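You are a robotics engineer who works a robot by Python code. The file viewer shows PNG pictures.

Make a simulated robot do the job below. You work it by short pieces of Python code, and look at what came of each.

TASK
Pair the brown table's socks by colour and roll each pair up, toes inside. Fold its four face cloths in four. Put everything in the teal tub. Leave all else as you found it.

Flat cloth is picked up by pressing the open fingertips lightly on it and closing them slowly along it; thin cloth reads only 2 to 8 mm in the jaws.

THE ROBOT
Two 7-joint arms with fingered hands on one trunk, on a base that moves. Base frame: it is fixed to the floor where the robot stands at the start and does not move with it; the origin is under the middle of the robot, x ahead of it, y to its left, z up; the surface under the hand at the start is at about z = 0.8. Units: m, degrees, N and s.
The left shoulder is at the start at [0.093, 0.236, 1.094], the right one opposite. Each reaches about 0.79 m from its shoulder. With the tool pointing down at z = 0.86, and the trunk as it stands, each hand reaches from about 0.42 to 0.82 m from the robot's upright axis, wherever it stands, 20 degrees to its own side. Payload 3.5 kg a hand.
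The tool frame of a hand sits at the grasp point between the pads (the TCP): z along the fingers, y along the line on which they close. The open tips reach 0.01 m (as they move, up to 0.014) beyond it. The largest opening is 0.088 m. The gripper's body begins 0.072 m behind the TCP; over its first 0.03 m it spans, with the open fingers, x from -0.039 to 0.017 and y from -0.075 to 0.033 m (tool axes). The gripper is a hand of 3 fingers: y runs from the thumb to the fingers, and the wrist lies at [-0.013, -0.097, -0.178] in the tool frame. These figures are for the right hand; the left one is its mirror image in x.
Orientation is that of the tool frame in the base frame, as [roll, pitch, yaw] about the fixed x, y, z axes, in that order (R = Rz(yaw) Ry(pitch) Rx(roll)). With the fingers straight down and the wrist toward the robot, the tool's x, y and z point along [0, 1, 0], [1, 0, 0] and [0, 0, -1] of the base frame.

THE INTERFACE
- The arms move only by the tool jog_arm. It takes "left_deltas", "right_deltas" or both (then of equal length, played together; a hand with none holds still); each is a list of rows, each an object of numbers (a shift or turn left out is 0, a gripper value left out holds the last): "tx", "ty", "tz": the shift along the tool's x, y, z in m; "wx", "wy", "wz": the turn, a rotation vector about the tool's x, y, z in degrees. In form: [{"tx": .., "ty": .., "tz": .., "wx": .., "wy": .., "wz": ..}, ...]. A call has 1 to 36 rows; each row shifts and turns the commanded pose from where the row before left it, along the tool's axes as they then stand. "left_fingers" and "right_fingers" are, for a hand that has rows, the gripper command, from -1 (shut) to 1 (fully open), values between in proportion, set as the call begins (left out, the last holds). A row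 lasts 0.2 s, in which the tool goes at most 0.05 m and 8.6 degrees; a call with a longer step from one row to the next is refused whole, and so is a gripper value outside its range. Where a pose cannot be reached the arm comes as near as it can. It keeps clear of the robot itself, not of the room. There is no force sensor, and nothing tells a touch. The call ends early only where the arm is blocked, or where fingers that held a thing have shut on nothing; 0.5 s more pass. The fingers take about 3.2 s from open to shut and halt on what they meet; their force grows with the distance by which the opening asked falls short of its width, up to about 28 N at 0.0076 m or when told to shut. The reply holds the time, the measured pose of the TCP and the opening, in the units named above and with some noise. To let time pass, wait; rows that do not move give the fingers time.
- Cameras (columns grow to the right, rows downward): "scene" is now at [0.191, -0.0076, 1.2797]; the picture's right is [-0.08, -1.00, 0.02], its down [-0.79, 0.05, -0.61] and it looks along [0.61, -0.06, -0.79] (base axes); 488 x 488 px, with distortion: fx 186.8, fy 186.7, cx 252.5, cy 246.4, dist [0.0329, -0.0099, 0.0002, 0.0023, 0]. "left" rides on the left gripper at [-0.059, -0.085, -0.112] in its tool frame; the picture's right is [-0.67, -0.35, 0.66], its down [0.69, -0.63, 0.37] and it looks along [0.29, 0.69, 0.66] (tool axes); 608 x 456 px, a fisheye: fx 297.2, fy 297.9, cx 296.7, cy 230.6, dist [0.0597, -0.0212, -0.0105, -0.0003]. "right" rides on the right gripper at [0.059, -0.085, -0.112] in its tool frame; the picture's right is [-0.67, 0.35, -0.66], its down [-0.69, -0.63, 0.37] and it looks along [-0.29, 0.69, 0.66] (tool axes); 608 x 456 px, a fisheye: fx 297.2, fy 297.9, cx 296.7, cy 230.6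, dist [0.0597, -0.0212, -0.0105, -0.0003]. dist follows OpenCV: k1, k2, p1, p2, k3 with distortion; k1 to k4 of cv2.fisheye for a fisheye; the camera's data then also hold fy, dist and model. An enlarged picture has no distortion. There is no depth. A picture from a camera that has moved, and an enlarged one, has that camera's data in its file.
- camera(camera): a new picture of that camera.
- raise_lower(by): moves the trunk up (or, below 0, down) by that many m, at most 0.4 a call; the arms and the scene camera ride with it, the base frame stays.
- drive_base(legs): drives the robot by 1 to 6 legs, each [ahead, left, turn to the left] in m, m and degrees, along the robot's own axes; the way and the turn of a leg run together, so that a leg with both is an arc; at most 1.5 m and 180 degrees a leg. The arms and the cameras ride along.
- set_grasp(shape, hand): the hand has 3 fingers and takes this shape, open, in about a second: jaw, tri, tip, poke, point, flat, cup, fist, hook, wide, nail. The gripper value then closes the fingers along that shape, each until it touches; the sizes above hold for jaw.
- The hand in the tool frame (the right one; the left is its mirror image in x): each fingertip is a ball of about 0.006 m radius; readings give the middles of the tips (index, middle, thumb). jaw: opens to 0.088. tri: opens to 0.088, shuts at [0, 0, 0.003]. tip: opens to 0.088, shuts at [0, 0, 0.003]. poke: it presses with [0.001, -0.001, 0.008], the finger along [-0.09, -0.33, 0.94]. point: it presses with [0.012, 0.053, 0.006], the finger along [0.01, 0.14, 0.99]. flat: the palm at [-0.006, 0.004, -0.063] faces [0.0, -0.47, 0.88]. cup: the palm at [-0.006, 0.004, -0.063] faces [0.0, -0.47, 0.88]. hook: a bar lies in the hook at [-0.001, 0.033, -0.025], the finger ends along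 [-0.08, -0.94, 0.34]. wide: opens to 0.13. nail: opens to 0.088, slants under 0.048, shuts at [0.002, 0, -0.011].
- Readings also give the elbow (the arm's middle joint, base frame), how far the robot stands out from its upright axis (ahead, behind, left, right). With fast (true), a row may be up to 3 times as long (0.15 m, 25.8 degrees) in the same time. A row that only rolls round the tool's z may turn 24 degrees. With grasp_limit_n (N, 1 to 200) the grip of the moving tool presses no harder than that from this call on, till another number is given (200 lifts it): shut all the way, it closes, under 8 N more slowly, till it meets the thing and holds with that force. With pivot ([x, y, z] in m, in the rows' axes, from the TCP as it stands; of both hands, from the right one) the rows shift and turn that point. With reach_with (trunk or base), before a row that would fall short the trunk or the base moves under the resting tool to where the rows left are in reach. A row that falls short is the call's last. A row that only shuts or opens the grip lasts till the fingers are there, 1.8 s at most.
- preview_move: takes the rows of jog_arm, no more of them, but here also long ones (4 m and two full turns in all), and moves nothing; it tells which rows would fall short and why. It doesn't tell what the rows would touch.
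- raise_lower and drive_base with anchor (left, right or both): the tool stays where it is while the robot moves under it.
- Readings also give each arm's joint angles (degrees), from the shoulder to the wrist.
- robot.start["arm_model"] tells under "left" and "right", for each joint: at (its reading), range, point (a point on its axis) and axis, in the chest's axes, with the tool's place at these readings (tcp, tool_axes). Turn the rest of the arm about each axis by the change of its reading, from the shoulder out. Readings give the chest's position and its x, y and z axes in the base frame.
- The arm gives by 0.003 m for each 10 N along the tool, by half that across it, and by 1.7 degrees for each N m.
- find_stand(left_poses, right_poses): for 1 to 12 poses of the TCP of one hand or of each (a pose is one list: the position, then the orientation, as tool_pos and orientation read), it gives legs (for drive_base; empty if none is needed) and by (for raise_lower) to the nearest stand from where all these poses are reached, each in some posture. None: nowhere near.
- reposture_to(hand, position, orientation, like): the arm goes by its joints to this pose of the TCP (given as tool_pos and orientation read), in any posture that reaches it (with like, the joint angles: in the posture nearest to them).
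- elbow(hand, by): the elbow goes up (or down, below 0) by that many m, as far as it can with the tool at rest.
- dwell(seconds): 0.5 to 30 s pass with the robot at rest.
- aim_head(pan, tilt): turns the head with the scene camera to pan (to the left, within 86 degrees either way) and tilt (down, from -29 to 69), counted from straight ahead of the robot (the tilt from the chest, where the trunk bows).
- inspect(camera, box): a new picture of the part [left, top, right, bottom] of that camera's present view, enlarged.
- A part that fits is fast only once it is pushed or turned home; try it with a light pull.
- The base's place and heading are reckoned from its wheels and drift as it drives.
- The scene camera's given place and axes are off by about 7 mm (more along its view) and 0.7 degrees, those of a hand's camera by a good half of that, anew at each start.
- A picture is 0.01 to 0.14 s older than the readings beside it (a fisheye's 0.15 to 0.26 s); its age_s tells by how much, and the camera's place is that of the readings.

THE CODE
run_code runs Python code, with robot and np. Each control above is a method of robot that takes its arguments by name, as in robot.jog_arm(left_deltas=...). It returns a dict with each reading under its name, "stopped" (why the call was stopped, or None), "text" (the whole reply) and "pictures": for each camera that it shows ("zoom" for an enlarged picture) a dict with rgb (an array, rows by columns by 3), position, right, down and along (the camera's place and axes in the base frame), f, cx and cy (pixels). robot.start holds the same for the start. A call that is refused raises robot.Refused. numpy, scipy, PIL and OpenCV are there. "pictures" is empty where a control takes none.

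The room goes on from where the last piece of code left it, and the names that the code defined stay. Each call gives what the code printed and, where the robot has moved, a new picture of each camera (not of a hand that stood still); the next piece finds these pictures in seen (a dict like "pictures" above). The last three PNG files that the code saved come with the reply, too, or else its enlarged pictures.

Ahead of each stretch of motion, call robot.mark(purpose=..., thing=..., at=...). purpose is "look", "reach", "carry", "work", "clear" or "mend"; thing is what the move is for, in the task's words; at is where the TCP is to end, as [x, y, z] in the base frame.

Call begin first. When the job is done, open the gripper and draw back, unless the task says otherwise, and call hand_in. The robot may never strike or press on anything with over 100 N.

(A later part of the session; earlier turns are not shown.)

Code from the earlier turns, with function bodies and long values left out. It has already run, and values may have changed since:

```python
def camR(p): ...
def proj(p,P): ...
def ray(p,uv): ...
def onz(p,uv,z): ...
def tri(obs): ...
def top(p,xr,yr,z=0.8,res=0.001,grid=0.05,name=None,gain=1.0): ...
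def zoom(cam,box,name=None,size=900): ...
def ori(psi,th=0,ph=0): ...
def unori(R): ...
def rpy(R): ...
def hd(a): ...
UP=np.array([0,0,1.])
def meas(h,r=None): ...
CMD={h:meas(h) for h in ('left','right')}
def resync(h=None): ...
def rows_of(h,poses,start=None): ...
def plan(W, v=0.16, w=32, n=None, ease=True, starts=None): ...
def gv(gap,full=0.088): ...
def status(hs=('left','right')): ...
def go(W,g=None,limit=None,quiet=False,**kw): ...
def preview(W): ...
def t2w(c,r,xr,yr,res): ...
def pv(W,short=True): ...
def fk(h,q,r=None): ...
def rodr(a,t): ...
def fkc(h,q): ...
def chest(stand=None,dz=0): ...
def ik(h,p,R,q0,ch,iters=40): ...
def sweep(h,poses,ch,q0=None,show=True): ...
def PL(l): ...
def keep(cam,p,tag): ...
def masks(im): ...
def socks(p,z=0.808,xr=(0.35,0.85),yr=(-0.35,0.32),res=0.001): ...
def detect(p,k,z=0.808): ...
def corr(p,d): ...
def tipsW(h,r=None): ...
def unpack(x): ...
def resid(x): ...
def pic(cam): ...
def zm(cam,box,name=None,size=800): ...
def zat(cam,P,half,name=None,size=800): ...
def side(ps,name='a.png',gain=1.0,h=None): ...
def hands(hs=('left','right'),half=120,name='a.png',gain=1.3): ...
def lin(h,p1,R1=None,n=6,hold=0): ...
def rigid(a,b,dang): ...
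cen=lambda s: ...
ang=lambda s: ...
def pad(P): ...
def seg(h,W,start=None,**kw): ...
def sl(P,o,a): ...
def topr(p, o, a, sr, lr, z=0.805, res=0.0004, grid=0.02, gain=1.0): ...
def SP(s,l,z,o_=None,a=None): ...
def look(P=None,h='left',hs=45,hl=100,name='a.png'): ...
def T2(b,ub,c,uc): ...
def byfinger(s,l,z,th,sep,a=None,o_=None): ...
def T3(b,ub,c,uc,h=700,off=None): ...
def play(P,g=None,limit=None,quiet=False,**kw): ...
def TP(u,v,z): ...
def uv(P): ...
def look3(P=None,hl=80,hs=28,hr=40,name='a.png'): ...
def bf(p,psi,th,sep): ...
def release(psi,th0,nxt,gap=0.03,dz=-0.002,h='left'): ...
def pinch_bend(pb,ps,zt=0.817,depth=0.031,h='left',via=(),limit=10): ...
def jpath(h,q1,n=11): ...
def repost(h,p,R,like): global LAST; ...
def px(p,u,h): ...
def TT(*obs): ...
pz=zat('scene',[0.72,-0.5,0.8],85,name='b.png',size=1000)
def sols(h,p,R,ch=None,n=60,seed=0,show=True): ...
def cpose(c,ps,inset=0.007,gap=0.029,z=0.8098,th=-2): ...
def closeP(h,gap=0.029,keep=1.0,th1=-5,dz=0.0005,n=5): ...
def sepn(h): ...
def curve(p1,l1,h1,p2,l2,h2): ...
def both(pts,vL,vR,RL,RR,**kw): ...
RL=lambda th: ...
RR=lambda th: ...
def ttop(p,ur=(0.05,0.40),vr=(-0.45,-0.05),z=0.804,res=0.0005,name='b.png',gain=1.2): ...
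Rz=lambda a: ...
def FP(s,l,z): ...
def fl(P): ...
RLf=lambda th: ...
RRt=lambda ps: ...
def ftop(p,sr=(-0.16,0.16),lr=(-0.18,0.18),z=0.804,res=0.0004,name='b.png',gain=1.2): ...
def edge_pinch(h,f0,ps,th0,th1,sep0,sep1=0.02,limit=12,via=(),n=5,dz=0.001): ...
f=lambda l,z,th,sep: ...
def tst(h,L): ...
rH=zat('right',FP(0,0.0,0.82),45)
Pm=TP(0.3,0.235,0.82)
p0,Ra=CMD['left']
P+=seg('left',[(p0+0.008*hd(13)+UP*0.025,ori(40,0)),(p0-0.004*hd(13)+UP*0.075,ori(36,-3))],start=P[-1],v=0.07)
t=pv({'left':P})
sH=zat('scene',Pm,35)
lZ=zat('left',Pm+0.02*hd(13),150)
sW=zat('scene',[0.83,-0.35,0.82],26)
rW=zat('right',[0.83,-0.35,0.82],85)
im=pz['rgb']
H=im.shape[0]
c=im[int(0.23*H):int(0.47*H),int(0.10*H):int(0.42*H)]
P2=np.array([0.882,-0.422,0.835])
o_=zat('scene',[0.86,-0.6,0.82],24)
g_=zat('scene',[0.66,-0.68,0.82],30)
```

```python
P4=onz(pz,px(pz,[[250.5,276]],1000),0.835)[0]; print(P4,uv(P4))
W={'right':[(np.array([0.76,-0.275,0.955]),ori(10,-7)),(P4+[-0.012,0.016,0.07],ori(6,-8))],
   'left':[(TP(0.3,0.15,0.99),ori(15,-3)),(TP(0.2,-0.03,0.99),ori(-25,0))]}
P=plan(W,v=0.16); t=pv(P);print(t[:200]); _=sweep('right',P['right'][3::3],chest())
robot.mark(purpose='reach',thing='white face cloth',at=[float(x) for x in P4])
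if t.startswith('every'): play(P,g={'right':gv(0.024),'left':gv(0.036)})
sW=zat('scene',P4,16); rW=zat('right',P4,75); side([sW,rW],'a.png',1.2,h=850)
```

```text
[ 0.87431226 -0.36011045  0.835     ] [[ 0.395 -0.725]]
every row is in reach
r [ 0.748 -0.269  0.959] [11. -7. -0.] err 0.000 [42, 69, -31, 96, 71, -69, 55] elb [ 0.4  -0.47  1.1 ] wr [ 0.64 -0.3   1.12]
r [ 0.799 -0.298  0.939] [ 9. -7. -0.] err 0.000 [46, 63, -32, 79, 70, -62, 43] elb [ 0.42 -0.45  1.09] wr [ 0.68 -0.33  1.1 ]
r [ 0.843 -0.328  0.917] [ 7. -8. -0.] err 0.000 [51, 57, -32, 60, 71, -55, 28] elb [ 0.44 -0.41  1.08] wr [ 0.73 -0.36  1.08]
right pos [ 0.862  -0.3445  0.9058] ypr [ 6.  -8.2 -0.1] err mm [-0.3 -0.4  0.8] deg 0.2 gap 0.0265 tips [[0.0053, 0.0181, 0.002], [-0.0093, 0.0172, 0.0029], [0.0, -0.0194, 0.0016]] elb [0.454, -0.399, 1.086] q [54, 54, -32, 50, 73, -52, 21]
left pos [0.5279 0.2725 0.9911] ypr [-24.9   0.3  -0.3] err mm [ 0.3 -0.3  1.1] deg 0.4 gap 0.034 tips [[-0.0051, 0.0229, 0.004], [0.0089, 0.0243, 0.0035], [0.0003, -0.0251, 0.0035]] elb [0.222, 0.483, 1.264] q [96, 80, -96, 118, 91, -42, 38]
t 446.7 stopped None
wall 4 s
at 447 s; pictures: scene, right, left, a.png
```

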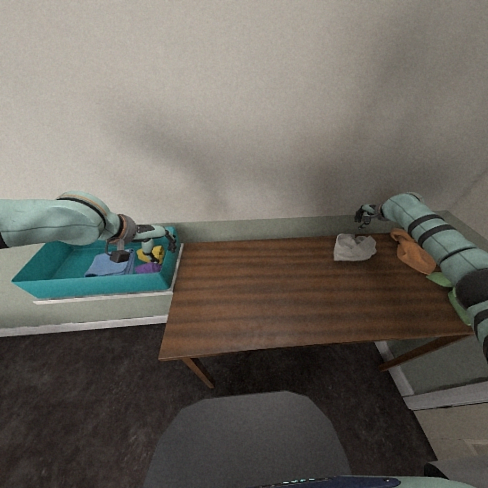

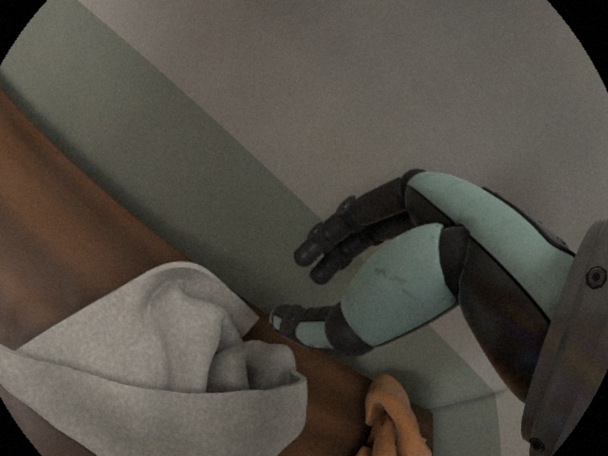

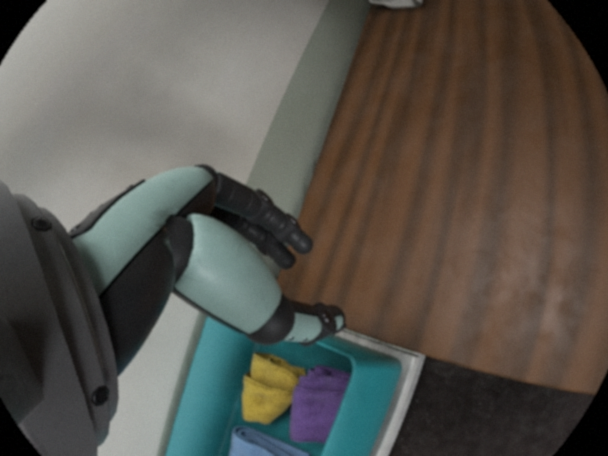

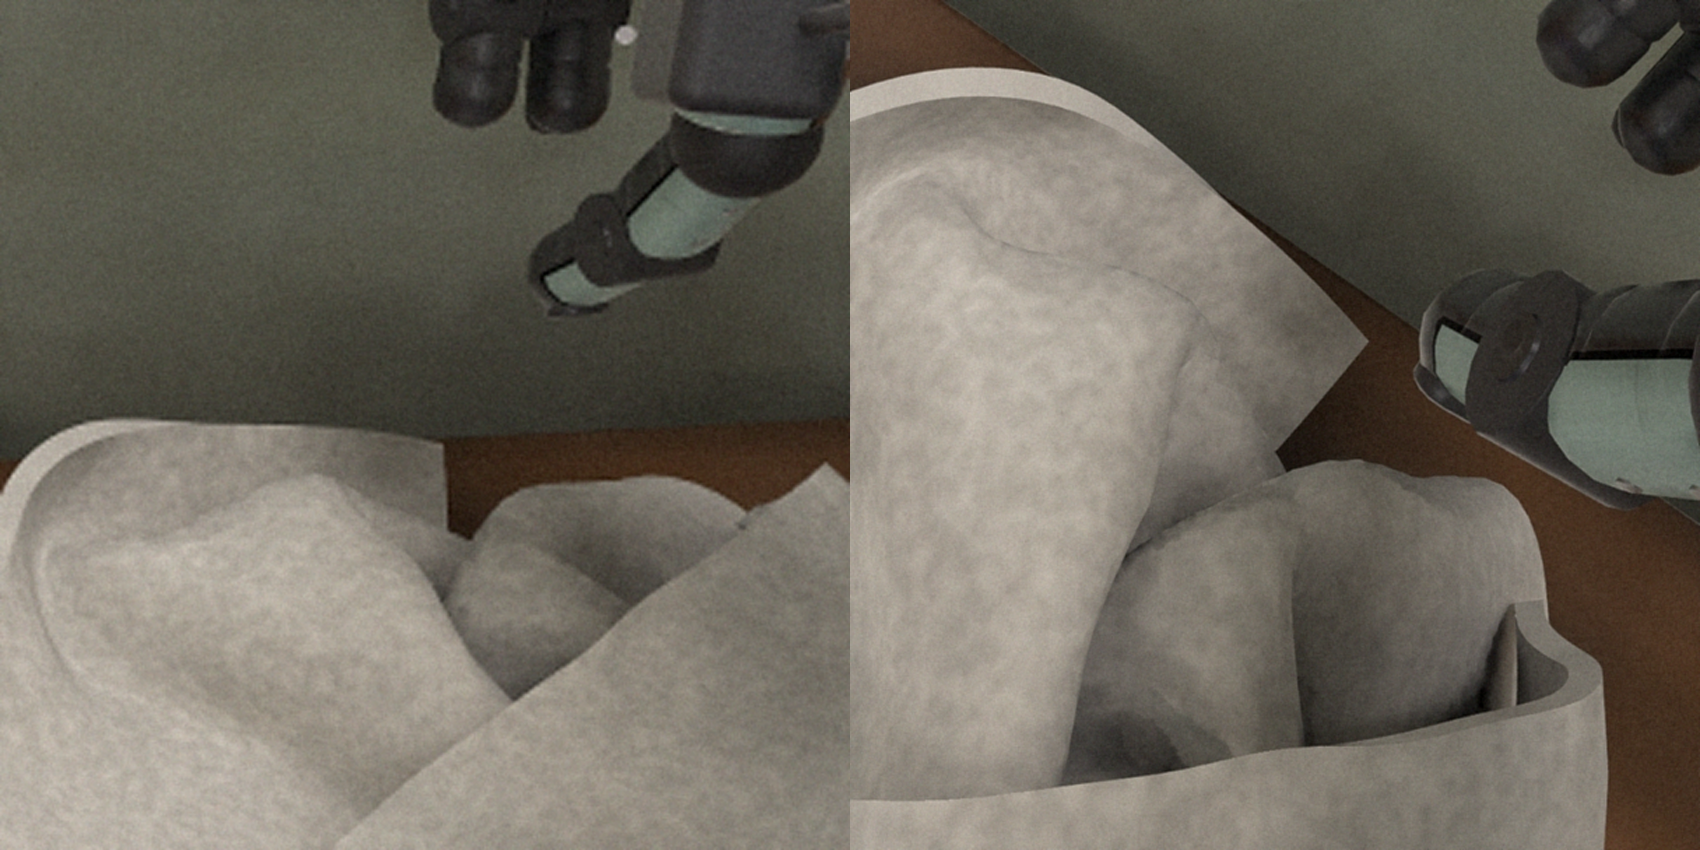

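```python
P4,e=TT((sW,(444,443),850),(rW,(518,341),850));print(P4,uv(P4),e)
print('top');X=curve(rW,[(460,277),(400,222),(330,165),(250,110),(150,83)],850,sW,[(444,443),(350,430),(250,424),(150,424),(90,432),(30,490)],850);print(np.c_[uv(X[:,:3]),X[:,2:]].round(4))
print('down');X=curve(rW,[(480,388),(450,423),(428,452)],850,sW,[(444,443),(447,490),(449,530),(450,600)],850);print(np.c_[uv(X[:,:3]),X[:,2:]].round(4))
X,e=TT((sW,(320,477),850),(rW,(190,260),850));print('heap',uv(X),X[2],e)
X=curve(rW,[(335,298),(385,375),(430,455)],850,sW,[(200,540),(320,477),(380,500),(440,528),(470,540)],850);print(np.c_[uv(X[:,:3]),X[:,2:]].round(4))
print('wall',uv(onz(rW,px(rW,[[100,0],[380,195],[560,325]],850),0.8)),uv(onz(sW,px(sW,[[450,438],[840,420]],850),0.8)))
```

```text
[ 0.90572985 -0.37627331  0.80883154] [[ 0.422 -0.747]] 3.952556877251094e-05
top
[[ 0.426  -0.732   0.8099  0.    ]
 [ 0.427  -0.718   0.8105  0.    ]
 [ 0.429  -0.703   0.8107  0.    ]
 [ 0.431  -0.688   0.8075  0.    ]
 [ 0.405  -0.667   0.834   0.0012]]
down
[[ 0.414  -0.746   0.8044  0.    ]
 [ 0.407  -0.743   0.8026  0.    ]
 [ 0.404  -0.745   0.7965  0.    ]]
heap [[ 0.37  -0.677]] 0.8593576512106366 0.004668666695383998
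[[ 0.407  -0.711   0.8141  0.    ]
 [ 0.397  -0.72    0.8203  0.    ]
 [ 0.394  -0.735   0.8145  0.    ]]
wall [[ 0.437 -0.66 ]
 [ 0.437 -0.717]
 [ 0.436 -0.761]] [[ 0.433 -0.757]
 [ 0.432 -0.829]]
at 447 s; pictures: none, as the robot has not moved
```

```python
sW=zat('scene',[0.86,-0.41,0.83],15); rW=zm('right',[210,306,360,456]); side([sW,rW],'a.png',1.2,h=850)
s1=zat('scene',[0.785,-0.285,0.815],14); r1=zm('right',[0,290,140,430]); side([s1,r1],'b.png',1.2,h=850)
l1=zm('left',[350,0,450,60]); side([l1],'c.png',1.5,h=600)
```

```text
at 447 s; pictures: a.png, b.png, c.png
```

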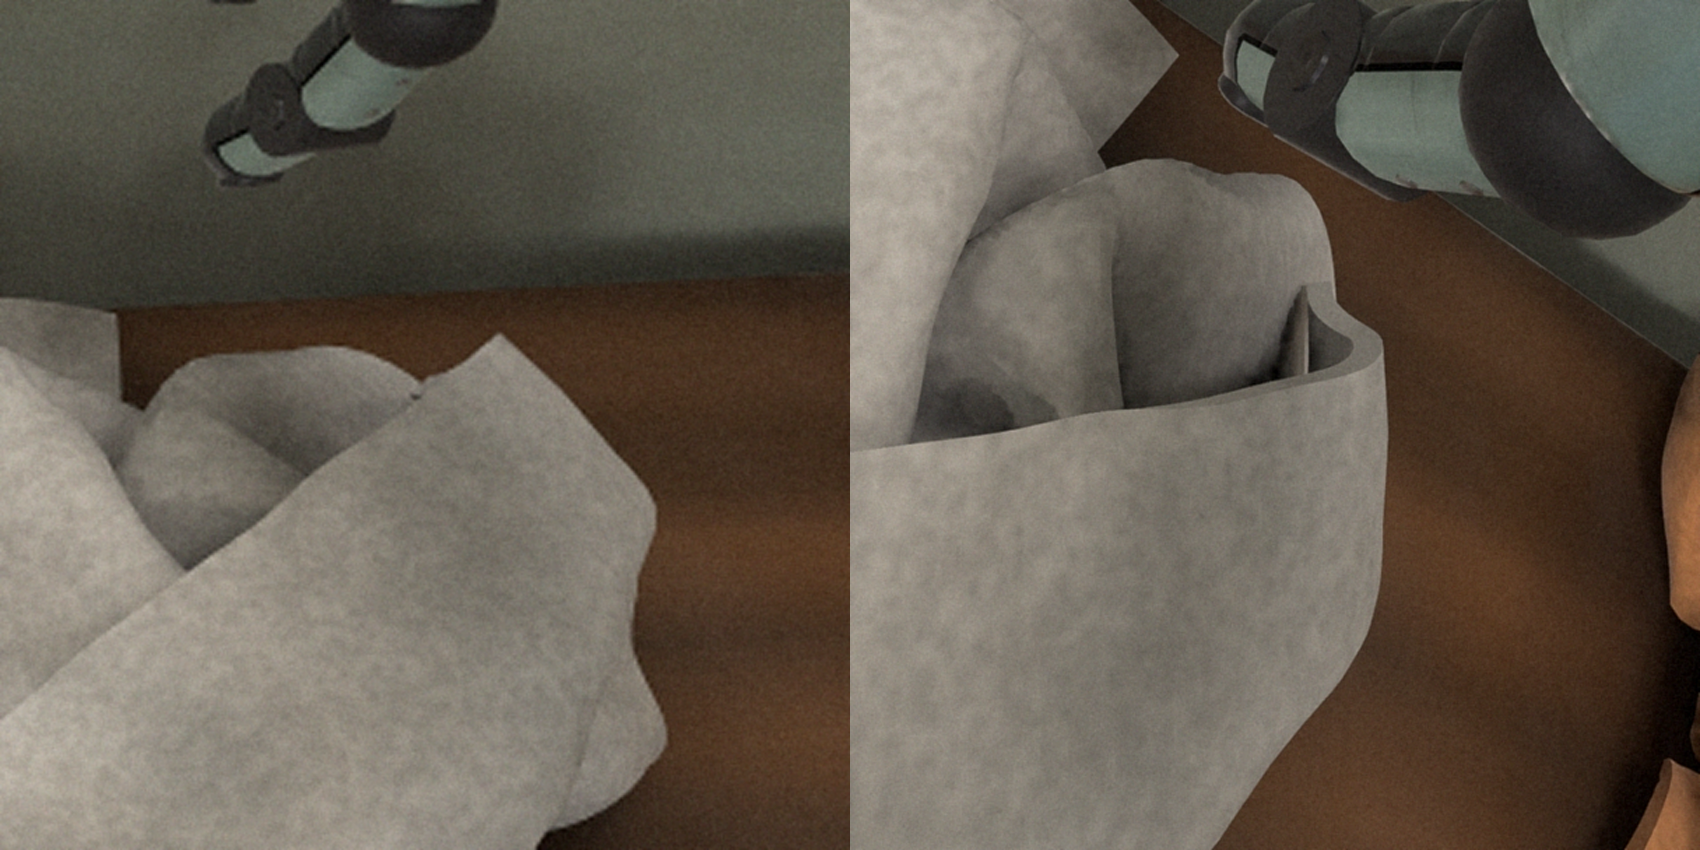

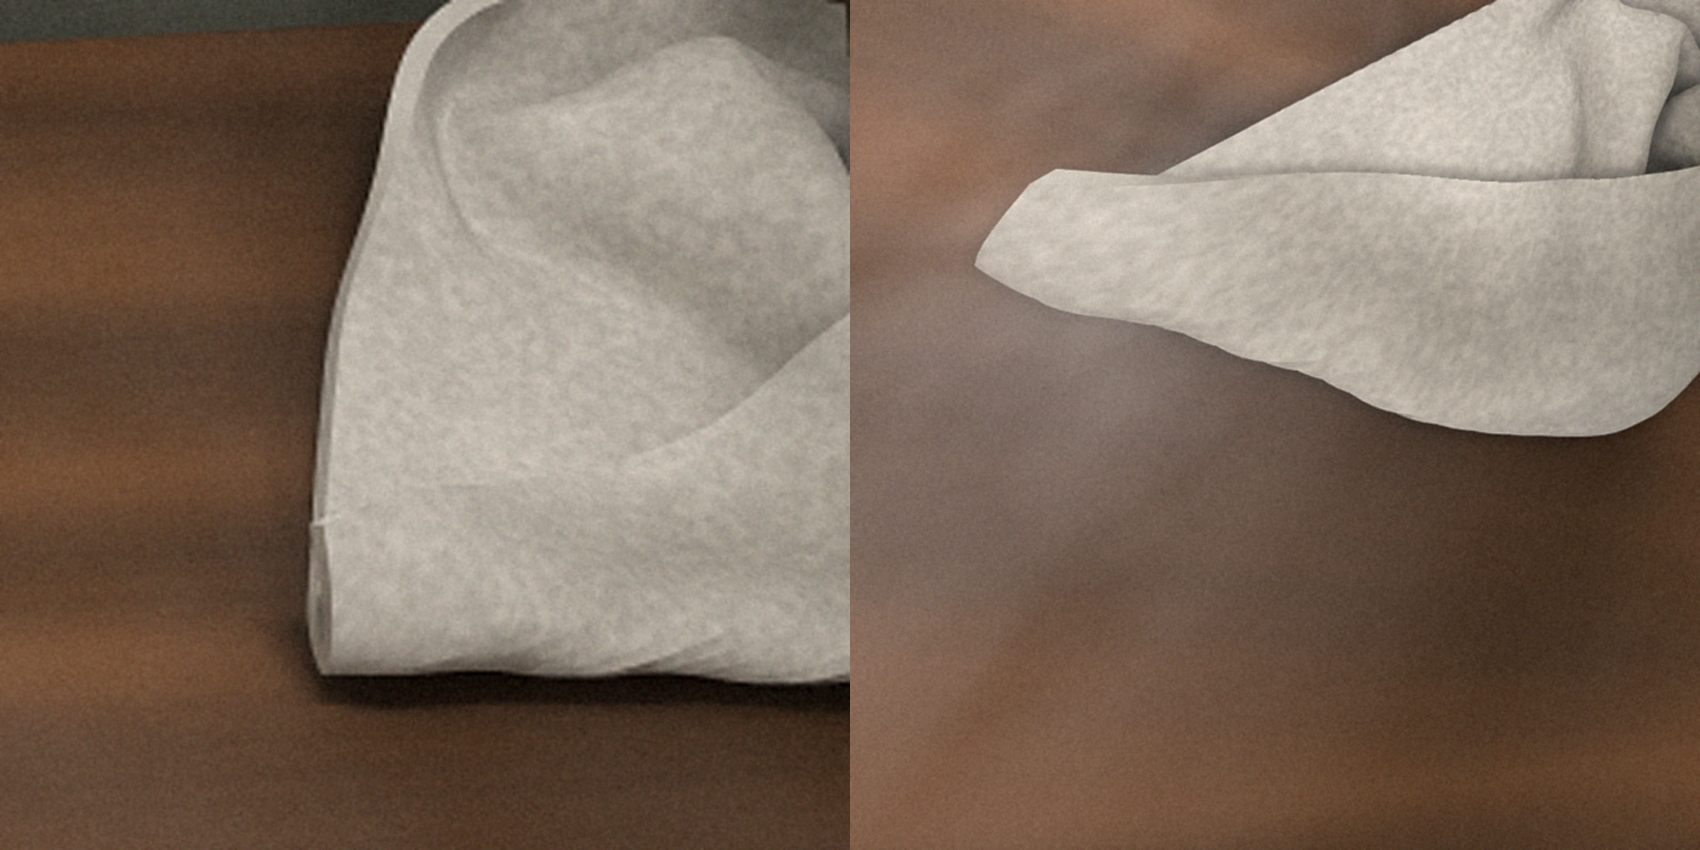

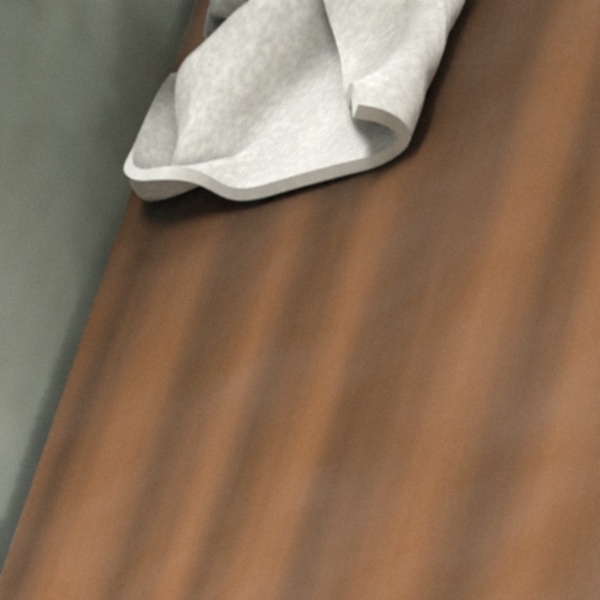

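```python
for nm,o_ in [('P1',[(s1,(315,523),850),(r1,(207,170),850),(l1,(356,108),600)]),('back',[(s1,(323,672),850),(r1,(126,264),850),(l1,(412,135),600)])]:
    X,e=TT(*o_);print(nm,X.round(4),uv(X),round(e,4))
X=curve(r1,[(260,173),(330,178),(420,173),(520,173)],850,s1,[(315,523),(400,490),(500,480),(630,460),(720,410),(850,315)],850);print(X.round(4),uv(X[:,:3]))
X=curve(l1,[(380,112),(400,120),(410,145),(380,162),(330,175),(280,190)],600,s1,[(318,523),(328,580),(325,672),(310,620),(316,500),(328,380),(350,270),(385,130)],850);print(X.round(4))
print(onz(s1,px(s1,[[420,672],[560,678],[800,682]],850),0.81).round(4))
```

```text
P1 [ 0.7515 -0.2576  0.829 ] [[ 0.299 -0.597]] 0.0014
back [ 0.7378 -0.2617  0.8104] [[ 0.285 -0.598]] 0.0014
[[ 0.7559 -0.2623  0.8253  0.    ]
 [ 0.7602 -0.2713  0.8275  0.    ]
 [ 0.7684 -0.2815  0.8211  0.    ]
 [ 0.7793 -0.2977  0.8137  0.0001]] [[ 0.302 -0.603]
 [ 0.304 -0.612]
 [ 0.31  -0.624]
 [ 0.317 -0.642]]
[[ 0.7436 -0.2588  0.8247  0.    ]
 [ 0.7367 -0.257   0.8202  0.    ]
 [ 0.7397 -0.2635  0.8071  0.0002]
 [ 0.7514 -0.2635  0.8057  0.0001]
 [ 0.7732 -0.2673  0.8068  0.0001]
 [ 0.7974 -0.2726  0.8063  0.0001]]
[[ 0.7394 -0.2766  0.81  ]
 [ 0.7414 -0.2975  0.81  ]
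 [ 0.746  -0.3336  0.81  ]]
at 447 s; pictures: none, as the robot has not moved
```

```python
def bfR(F,R,sep,h='right'):
    return np.array(F)-R@np.array([-0.002 if h=='right' else 0.002,sep/2,0.003]),R
R1=ori(2,5,-22); p1,_=bfR([0.785,-0.272,0.8148],R1,0.054)
P=plan({'right':[(np.array([0.79,-0.285,0.885]),ori(3,0,-14)),(p1+UP*0.025,R1),(p1,R1)]},v=[0.12,0.08,0.05]); t=pv(P);print(t[:200]); _=sweep('right',P['right'][3::3],chest())
robot.mark(purpose='reach',thing='white face cloth',at=[float(x) for x in p1])
if t.startswith('every'): play(P,g={'right':gv(0.041)})
print(tipsW('right').round(4))
Pm=np.array([0.755,-0.27,0.82])
r1=zat('right',Pm,110); l1=zm('left',[350,0,450,60]); s1=zat('scene',Pm,15); side([r1,l1,s1],'a.png',1.3,h=620)
```

```text
every row is in reach
r [ 0.797 -0.289  0.889] [  4.  -1. -12.] err 0.000 [51, 56, -40, 74, 59, -74, 55] elb [ 0.44 -0.41  1.08] wr [ 0.7  -0.27  1.06]
r [ 0.762 -0.272  0.856] [  2.   4. -20.] err 0.000 [51, 53, -46, 79, 56, -86, 64] elb [ 0.44 -0.4   1.06] wr [ 0.67 -0.23  1.03]
r [ 0.758 -0.27   0.824] [  2.   5. -22.] err 0.000 [50, 50, -49, 75, 53, -84, 65] elb [ 0.45 -0.38  1.05] wr [ 0.67 -0.22  1.  ]
right pos [ 0.7581 -0.2696  0.8196] ypr [  2.    5.  -21.9] err mm [-0.1  0.4  0.4] deg 0.1 gap 0.0408 tips [[0.0052, 0.0262, 0.0024], [-0.0095, 0.027, 0.0037], [-0.0001, -0.0271, 0.0023]] elb [0.441, -0.385, 1.042] q [48, 49, -45, 76, 51, -85, 63]
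t 449.2 stopped None
wall 3 s
[[ 0.7837 -0.2648  0.8132]
 [ 0.7853 -0.2789  0.8173]
 [ 0.731  -0.2715  0.8199]]
at 449 s; pictures: scene, right, a.png
```

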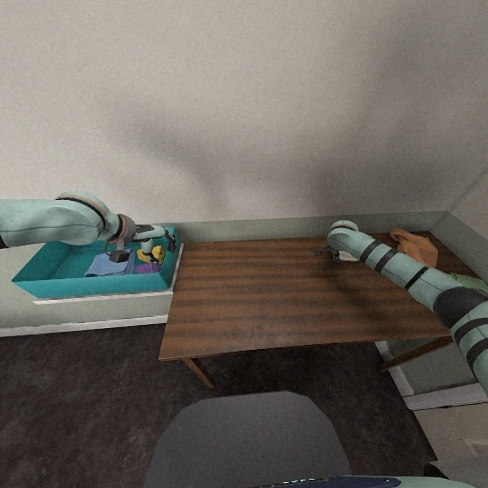

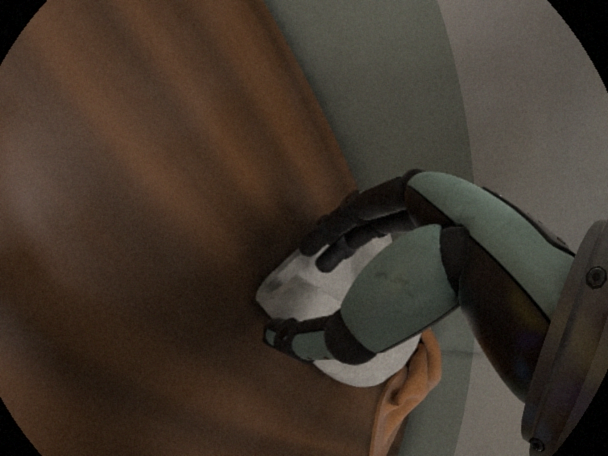

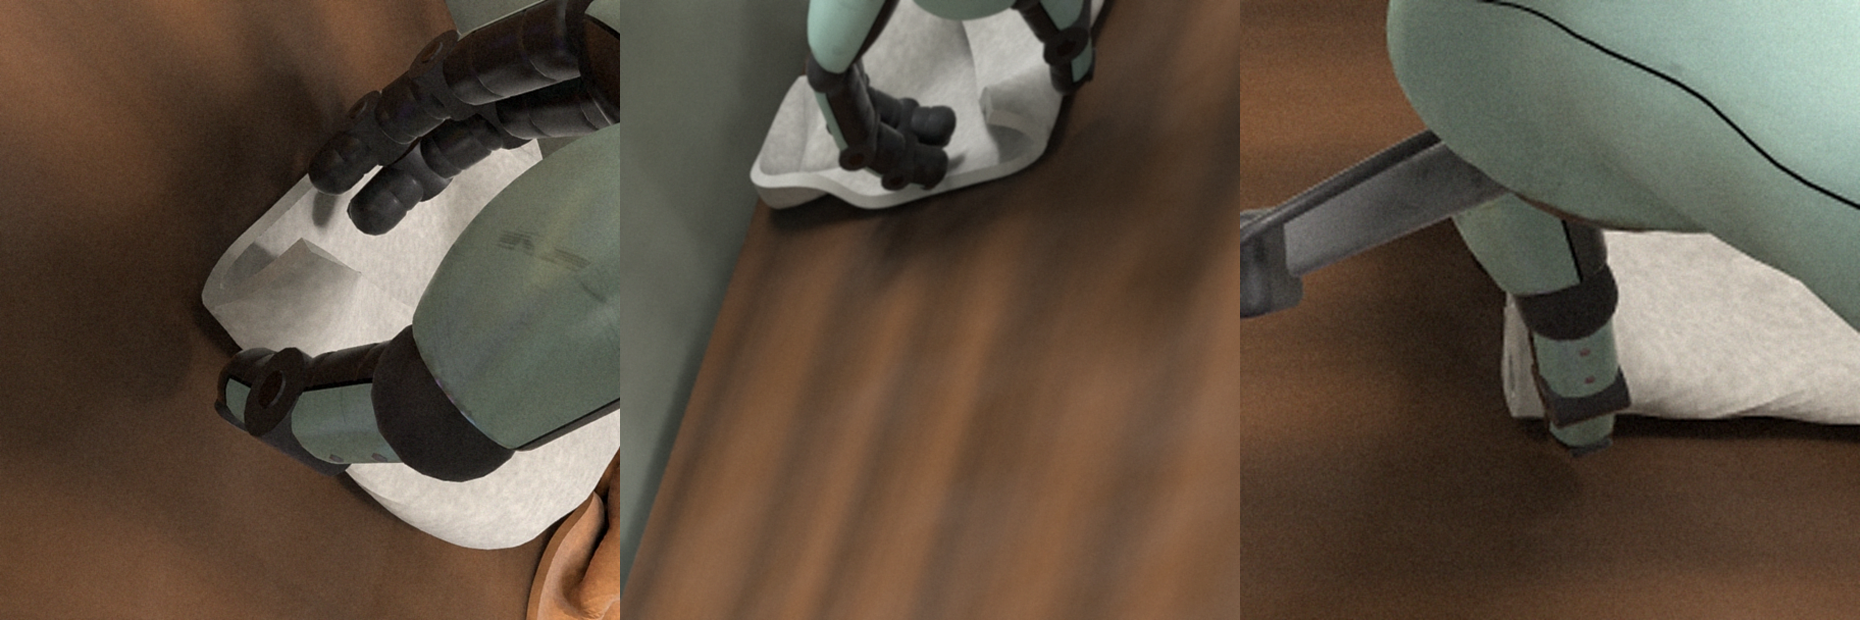

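```python
p0,Ra=CMD['right']
P=[(p0+np.array([-0.0185*u,-0.005*u,0.004*max(0,u-0.55)/0.45]),ori(2,5-3*u,-22)) for u in np.arange(1,9)/8]
play({'right':P+[P[-1]]},g={'right':-1},limit=12); print(sepn('right'))
r1=zat('right',meas('right')[0],100); l1=zm('left',[350,0,450,60]); side([r1,l1],'a.png',1.4,h=700)
```

```text
right pos [ 0.7398 -0.2743  0.8239] ypr [  1.7   2.1 -22.1] err mm [0.1 0.7 0.7] deg 0.3 gap 0.0 tips [[0.0056, 0.0023, 0.0039], [-0.0102, 0.001, 0.0052], [-0.0003, -0.0098, 0.0037]] elb [0.426, -0.405, 1.04] q [44, 52, -44, 84, 49, -87, 69]
t 451.5 stopped None
wall 6 s
(array([13.5, 14.7]), 0.0)
at 451 s; pictures: scene, right, a.png
```

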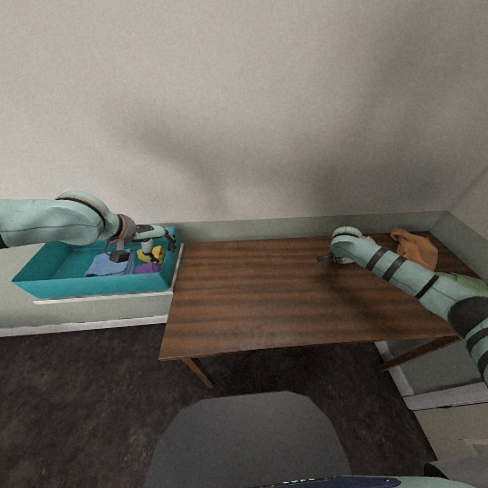

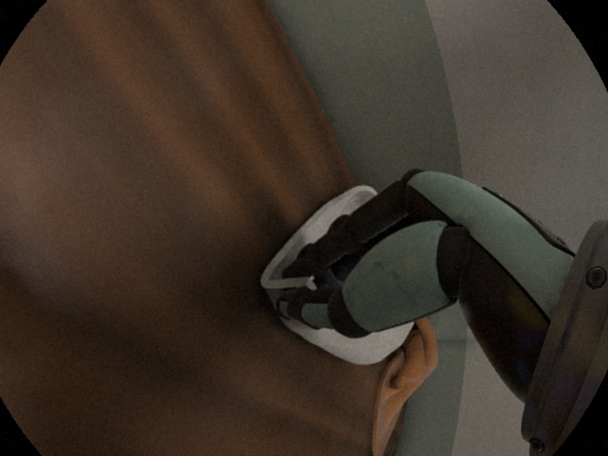

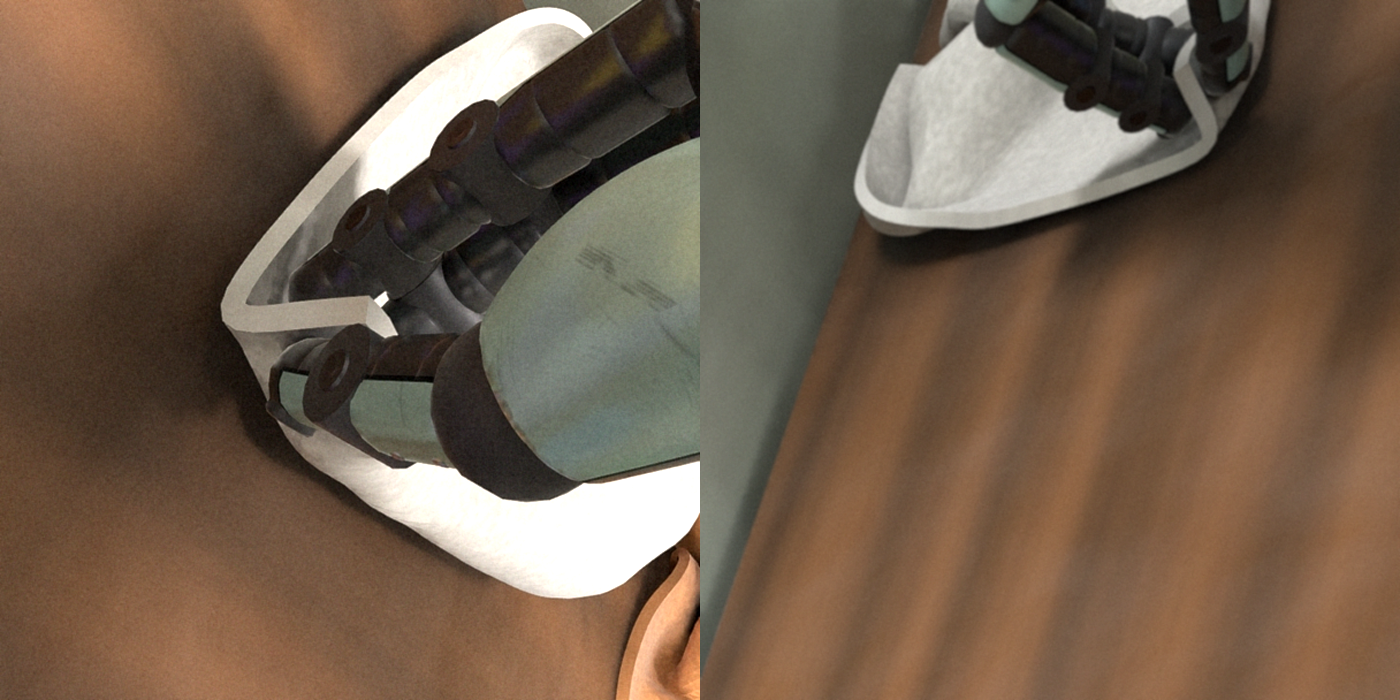

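```python
robot.mark(purpose='carry',thing='white face cloth',at=[float(x) for x in TP(0.26,-0.27,1.175)])
P=plan({'right':[(np.array([0.745,-0.272,0.87]),ori(4,0,-20)),(TP(0.29,-0.54,1.06),ori(15,-6,-15)),(TP(0.26,-0.27,1.175),ori(30,-10,-10))]},v=[0.08,0.17,0.17]); t=pv(P);print(t[:200])
if t.startswith('every'): play(P)
print(sepn('right'))
```

```text
every row is in reach
right pos [0.6397 0.0525 1.1752] ypr [ 29.8 -10.1 -10.2] err mm [-0.4  0.1  0.2] deg 0.3 gap 0.0 tips [[0.0069, 0.0009, 0.0041], [-0.0078, 0.0002, 0.0045], [0.0011, -0.008, 0.0028]] elb [0.515, -0.254, 1.209] q [91, 38, -46, 101, 91, -121, 91]
t 456.5 stopped None
wall 16 s
(array([10.7, 12.2]), 0.0)
at 457 s; pictures: scene, right
```

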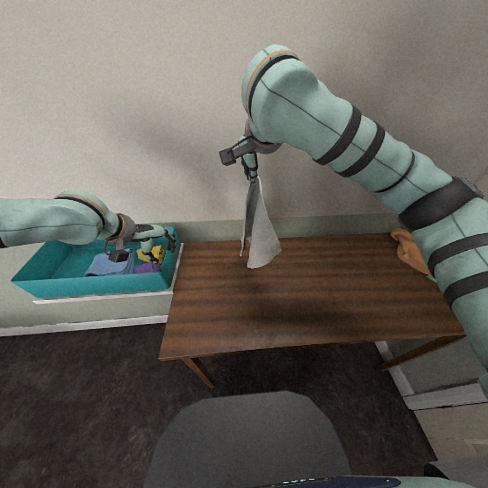

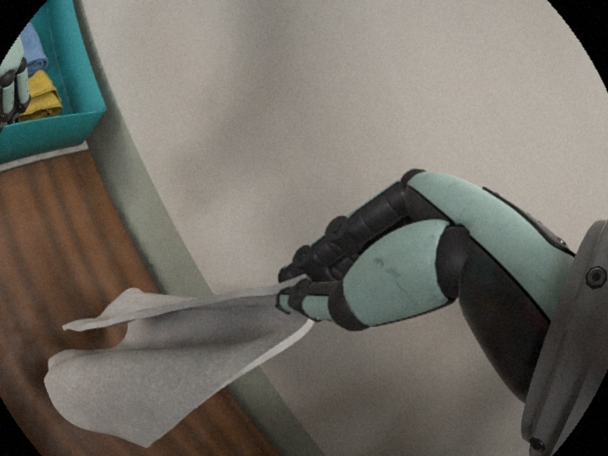

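```python
def hangpics():
    global sH,rH,lZ
    Pm=meas('right')[0]-UP*0.19
    sH=zat('scene',Pm+UP*0.03,55); rH=zat('right',Pm+UP*0.05,130); lZ=zm('left',[180,0,440,220])
    side([sH,rH],'a.png',1.1,h=800); side([lZ],'b.png',1.2,h=800)
hangpics()
```

```text
at 458 s; pictures: a.png, b.png
```

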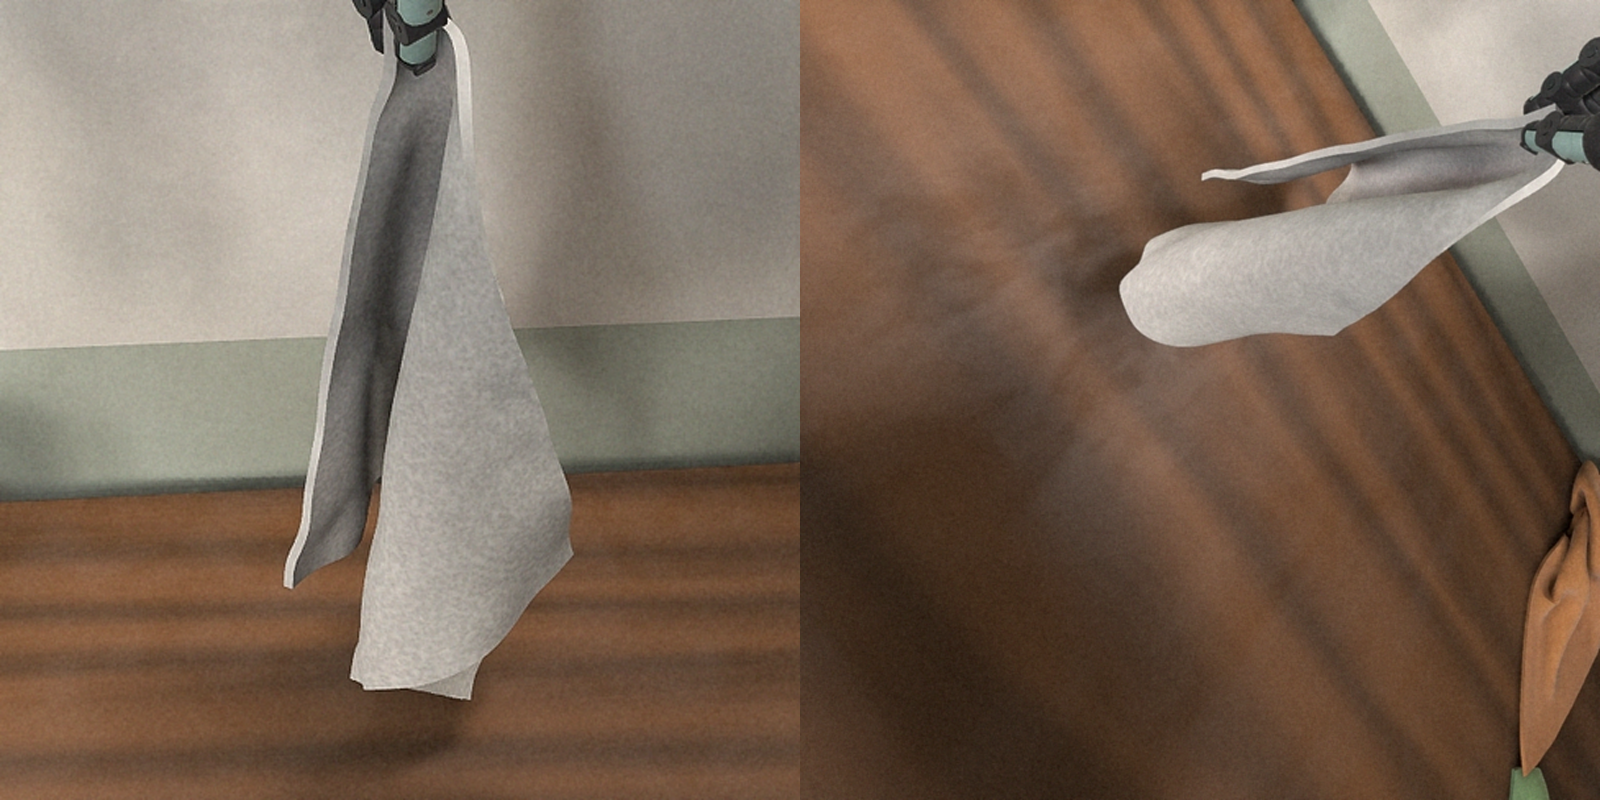

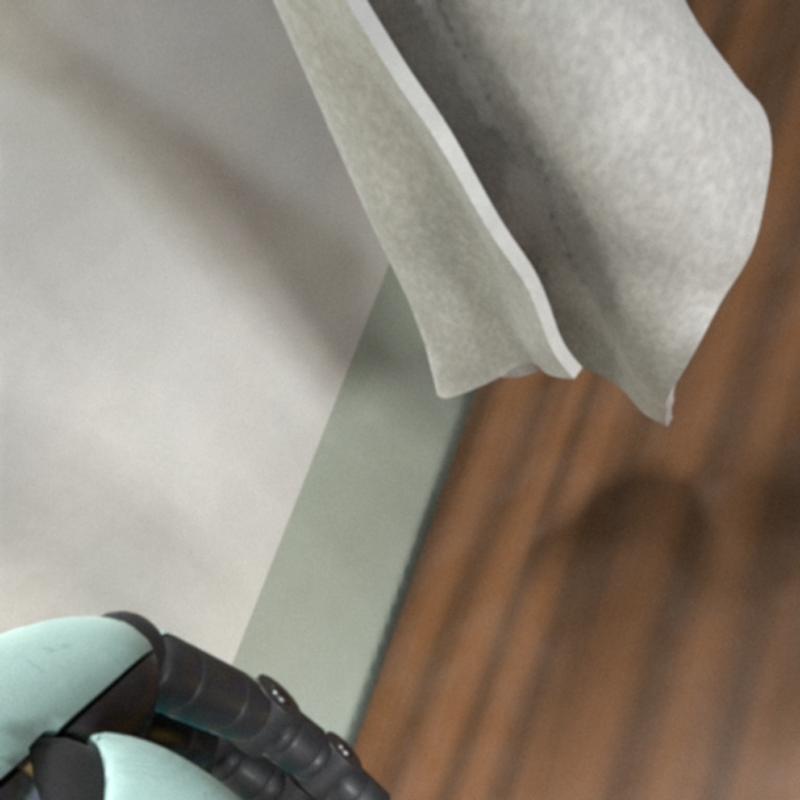

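```python
C3,e=TT((sH,(289,586),800),(rH,(403,177),800),(lZ,(575,376),800));print('C',C3,e,uv(C3))
sE=[(289,586),(292,555),(310,505),(322,400),(338,290),(360,170),(385,85)]
print(curve(lZ,[(552,335),(530,275),(470,185),(400,70)],800,sH,sE,800).round(4))
print(curve(lZ,[(540,368),(500,378),(442,397)],800,sH,[(294,586),(330,567),(360,548),(368,510),(378,480),(385,440)],800).round(4))
X,e=TT((sH,(470,697),800),(lZ,(668,424),800));print('low',X,e)
X,e=TT((sH,(573,552),800),(rH,(537,334),800));print('other',X,e)
```

```text
C [0.59808834 0.09164811 0.94454294] 0.0025811546934397015 [[ 0.228 -0.222]]
[[0.5982 0.0918 0.962  0.0001]
 [0.599  0.0868 0.9808 0.0001]
 [0.6066 0.0819 1.0097 0.0002]
 [0.6113 0.0785 1.0418 0.0002]]
[[0.6292 0.0745 0.9339 0.    ]
 [0.6552 0.0708 0.9292 0.    ]
 [0.6949 0.0704 0.9242 0.0001]]
low [0.63857662 0.01660704 0.83188752] 0.0015488669864913128
other [ 0.62014612 -0.02920745  0.97171476] 0.009703210696560697
at 458 s; pictures: none, as the robot has not moved
```

```python
RA=ori(40,0,-70); G=np.array([0.615,0.080,0.961]); pre=G-0.06*RA[:,2]
q1,e,pts=ik('left',pre,RA,[20,30,-20,120,20,-55,110],chest());print(q1.round(0),e,pts[3])
jpath('left',q1,8)
```

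```text
[ 16.  11. -20. 122.  22. -62. 104.] 7.96930153030777e-15 [0.16047501 0.27422198 0.88488414]
0.0 [0.524 0.273 0.994] [-25.   0.  -0.] elb [0.22 0.48 1.26]
0.1 [0.526 0.203 0.962] [-29.  -1.  -3.] elb [0.26 0.47 1.22]
0.3 [0.523 0.129 0.945] [-30.  -6.  -9.] elb [0.29 0.46 1.16]
0.4 [0.52  0.065 0.948] [-27. -12. -19.] elb [0.29 0.43 1.09]
0.6 [0.525 0.023 0.967] [-16. -17. -32.] elb [0.28 0.4  1.02]
0.7 [0.542 0.017 0.99 ] [ -0. -18. -47.] elb [0.25 0.37 0.96]
0.9 [0.565 0.051 1.001] [ 19. -12. -61.] elb [0.21 0.32 0.92]
1.0 [0.579 0.123 0.981] [ 40.   0. -70.] elb [0.16 0.27 0.88]
at 458 s; pictures: none, as the robot has not moved
```

```python
pre=G-0.13*RA[:,2]+[0,0.03,0]
q1,e,pts=ik('left',pre,RA,[20,40,-25,125,20,-55,110],chest());print(q1.round(0),e,pts[3])
jpath('left',q1,8)
robot.mark(purpose='reach',thing='white face cloth',at=[float(x) for x in G])
repost('left',pre,RA,q1)
lZ=zat('left',G,90); rH=zat('right',G,70); sH=zat('scene',G,30)
side([lZ,rH,sH],'a.png',1.1,h=600)
print(pv({'left':[(G-0.04*RA[:,2],RA),(G,RA)]})[:200])
```

```text
[ 11.  26. -11. 132.  38. -62. 105.] 6.905041439412673e-14 [0.11945581 0.34766191 0.90315393]
0.0 [0.524 0.273 0.994] [-25.   0.  -0.] elb [0.22 0.48 1.26]
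0.1 [0.519 0.206 0.969] [-28.  -1.  -5.] elb [0.25 0.48 1.22]
0.3 [0.51  0.143 0.959] [-28.  -5. -13.] elb [0.27 0.47 1.16]
0.4 [0.505 0.093 0.965] [-23. -10. -23.] elb [0.27 0.46 1.1 ]
0.6 [0.508 0.067 0.985] [-13. -14. -35.] elb [0.25 0.44 1.04]
0.7 [0.52  0.075 1.007] [  2. -14. -49.] elb [0.22 0.41 0.98]
0.9 [0.535 0.121 1.018] [ 20.  -9. -61.] elb [0.17 0.38 0.94]
1.0 [0.536 0.204 1.005] [ 40.   0. -70.] elb [0.12 0.35 0.9 ]
left pos [0.5368 0.2035 1.0054] ypr [ 40.   0. -70.] err mm [ 0.3 -0.1 -0.1] deg 0.0 gap 0.034 tips [[-0.0051, 0.0229, 0.004], [0.0089, 0.0243, 0.0035], [0.0003, -0.0251, 0.0035]] elb [0.139, 0.46, 1.003] q [22, 55, -31, 133, 20, -54, 143]
t 461.4 stopped None
every row is in reach
at 463 s; pictures: scene, left, a.png
```

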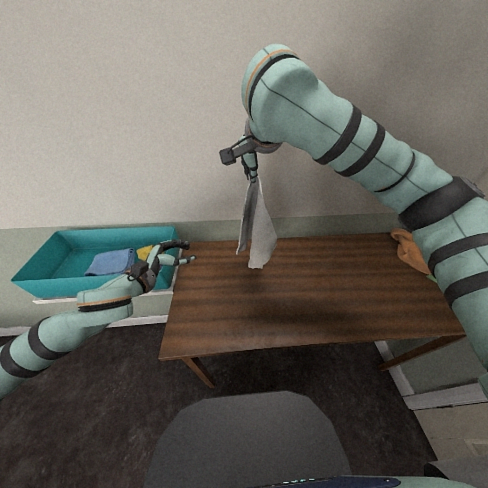

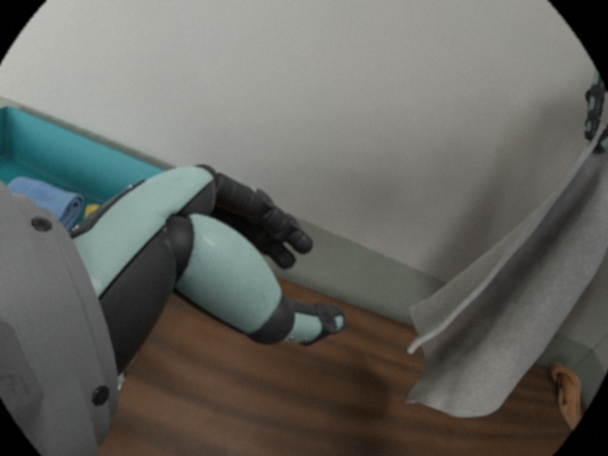

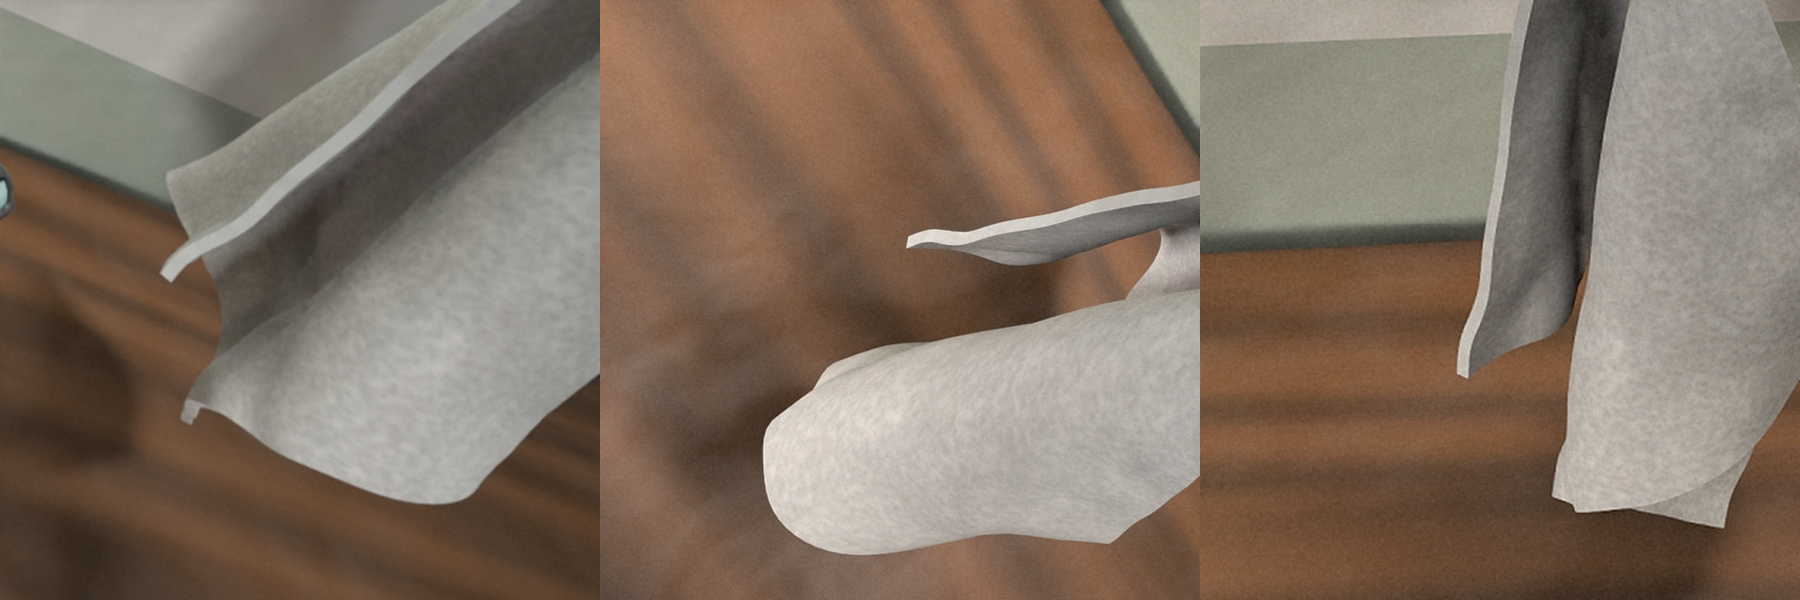

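```python
C3,e=TT((sH,(263,377),600),(rH,(308,242),600),(lZ,(166,278),600));print('C',C3,e)
G=C3+0.019*hd(-28)+UP*0.015; print(G)
go({'left':[(G-0.045*RA[:,2]-0.004*RA[:,1],RA),(G,RA)]},v=[0.14,0.07])
play({'left':[CMD['left']]},g={'left':-1},limit=12)
print(sepn('left'))
lZ=zat('left',G,90); rH=zat('right',G,70); sH=zat('scene',G,30)
side([lZ,rH,sH],'a.png',1.1,h=600)
```

```text
C [0.59762305 0.09187515 0.94353516] 0.0013858231092199295
[0.61439906 0.08295519 0.95853516]
left pos [0.6141 0.0827 0.9587] ypr [ 39.9   0.  -70. ] err mm [-0.3 -0.3  0.2] deg 0.1 gap 0.034 tips [[-0.0051, 0.0229, 0.004], [0.0089, 0.0243, 0.0035], [0.0003, -0.0251, 0.0035]] elb [0.23, 0.348, 0.939] q [33, 27, -43, 113, 7, -59, 142]
t 464.9 stopped None
wall 7 s
left pos [0.6142 0.0832 0.9589] ypr [ 40.   0. -70.] err mm [-0.2  0.2  0.4] deg 0.0 gap 0.0 tips [[-0.0023, 0.0026, 0.0041], [0.0084, 0.0042, 0.0038], [0.0014, -0.0092, 0.0041]] elb [0.232, 0.351, 0.942] q [34, 28, -44, 113, 7, -59, 143]
t 467.8 stopped None
wall 9 s
(array([12.4, 15.1]), 0.0)
at 468 s; pictures: scene, left, a.png
```

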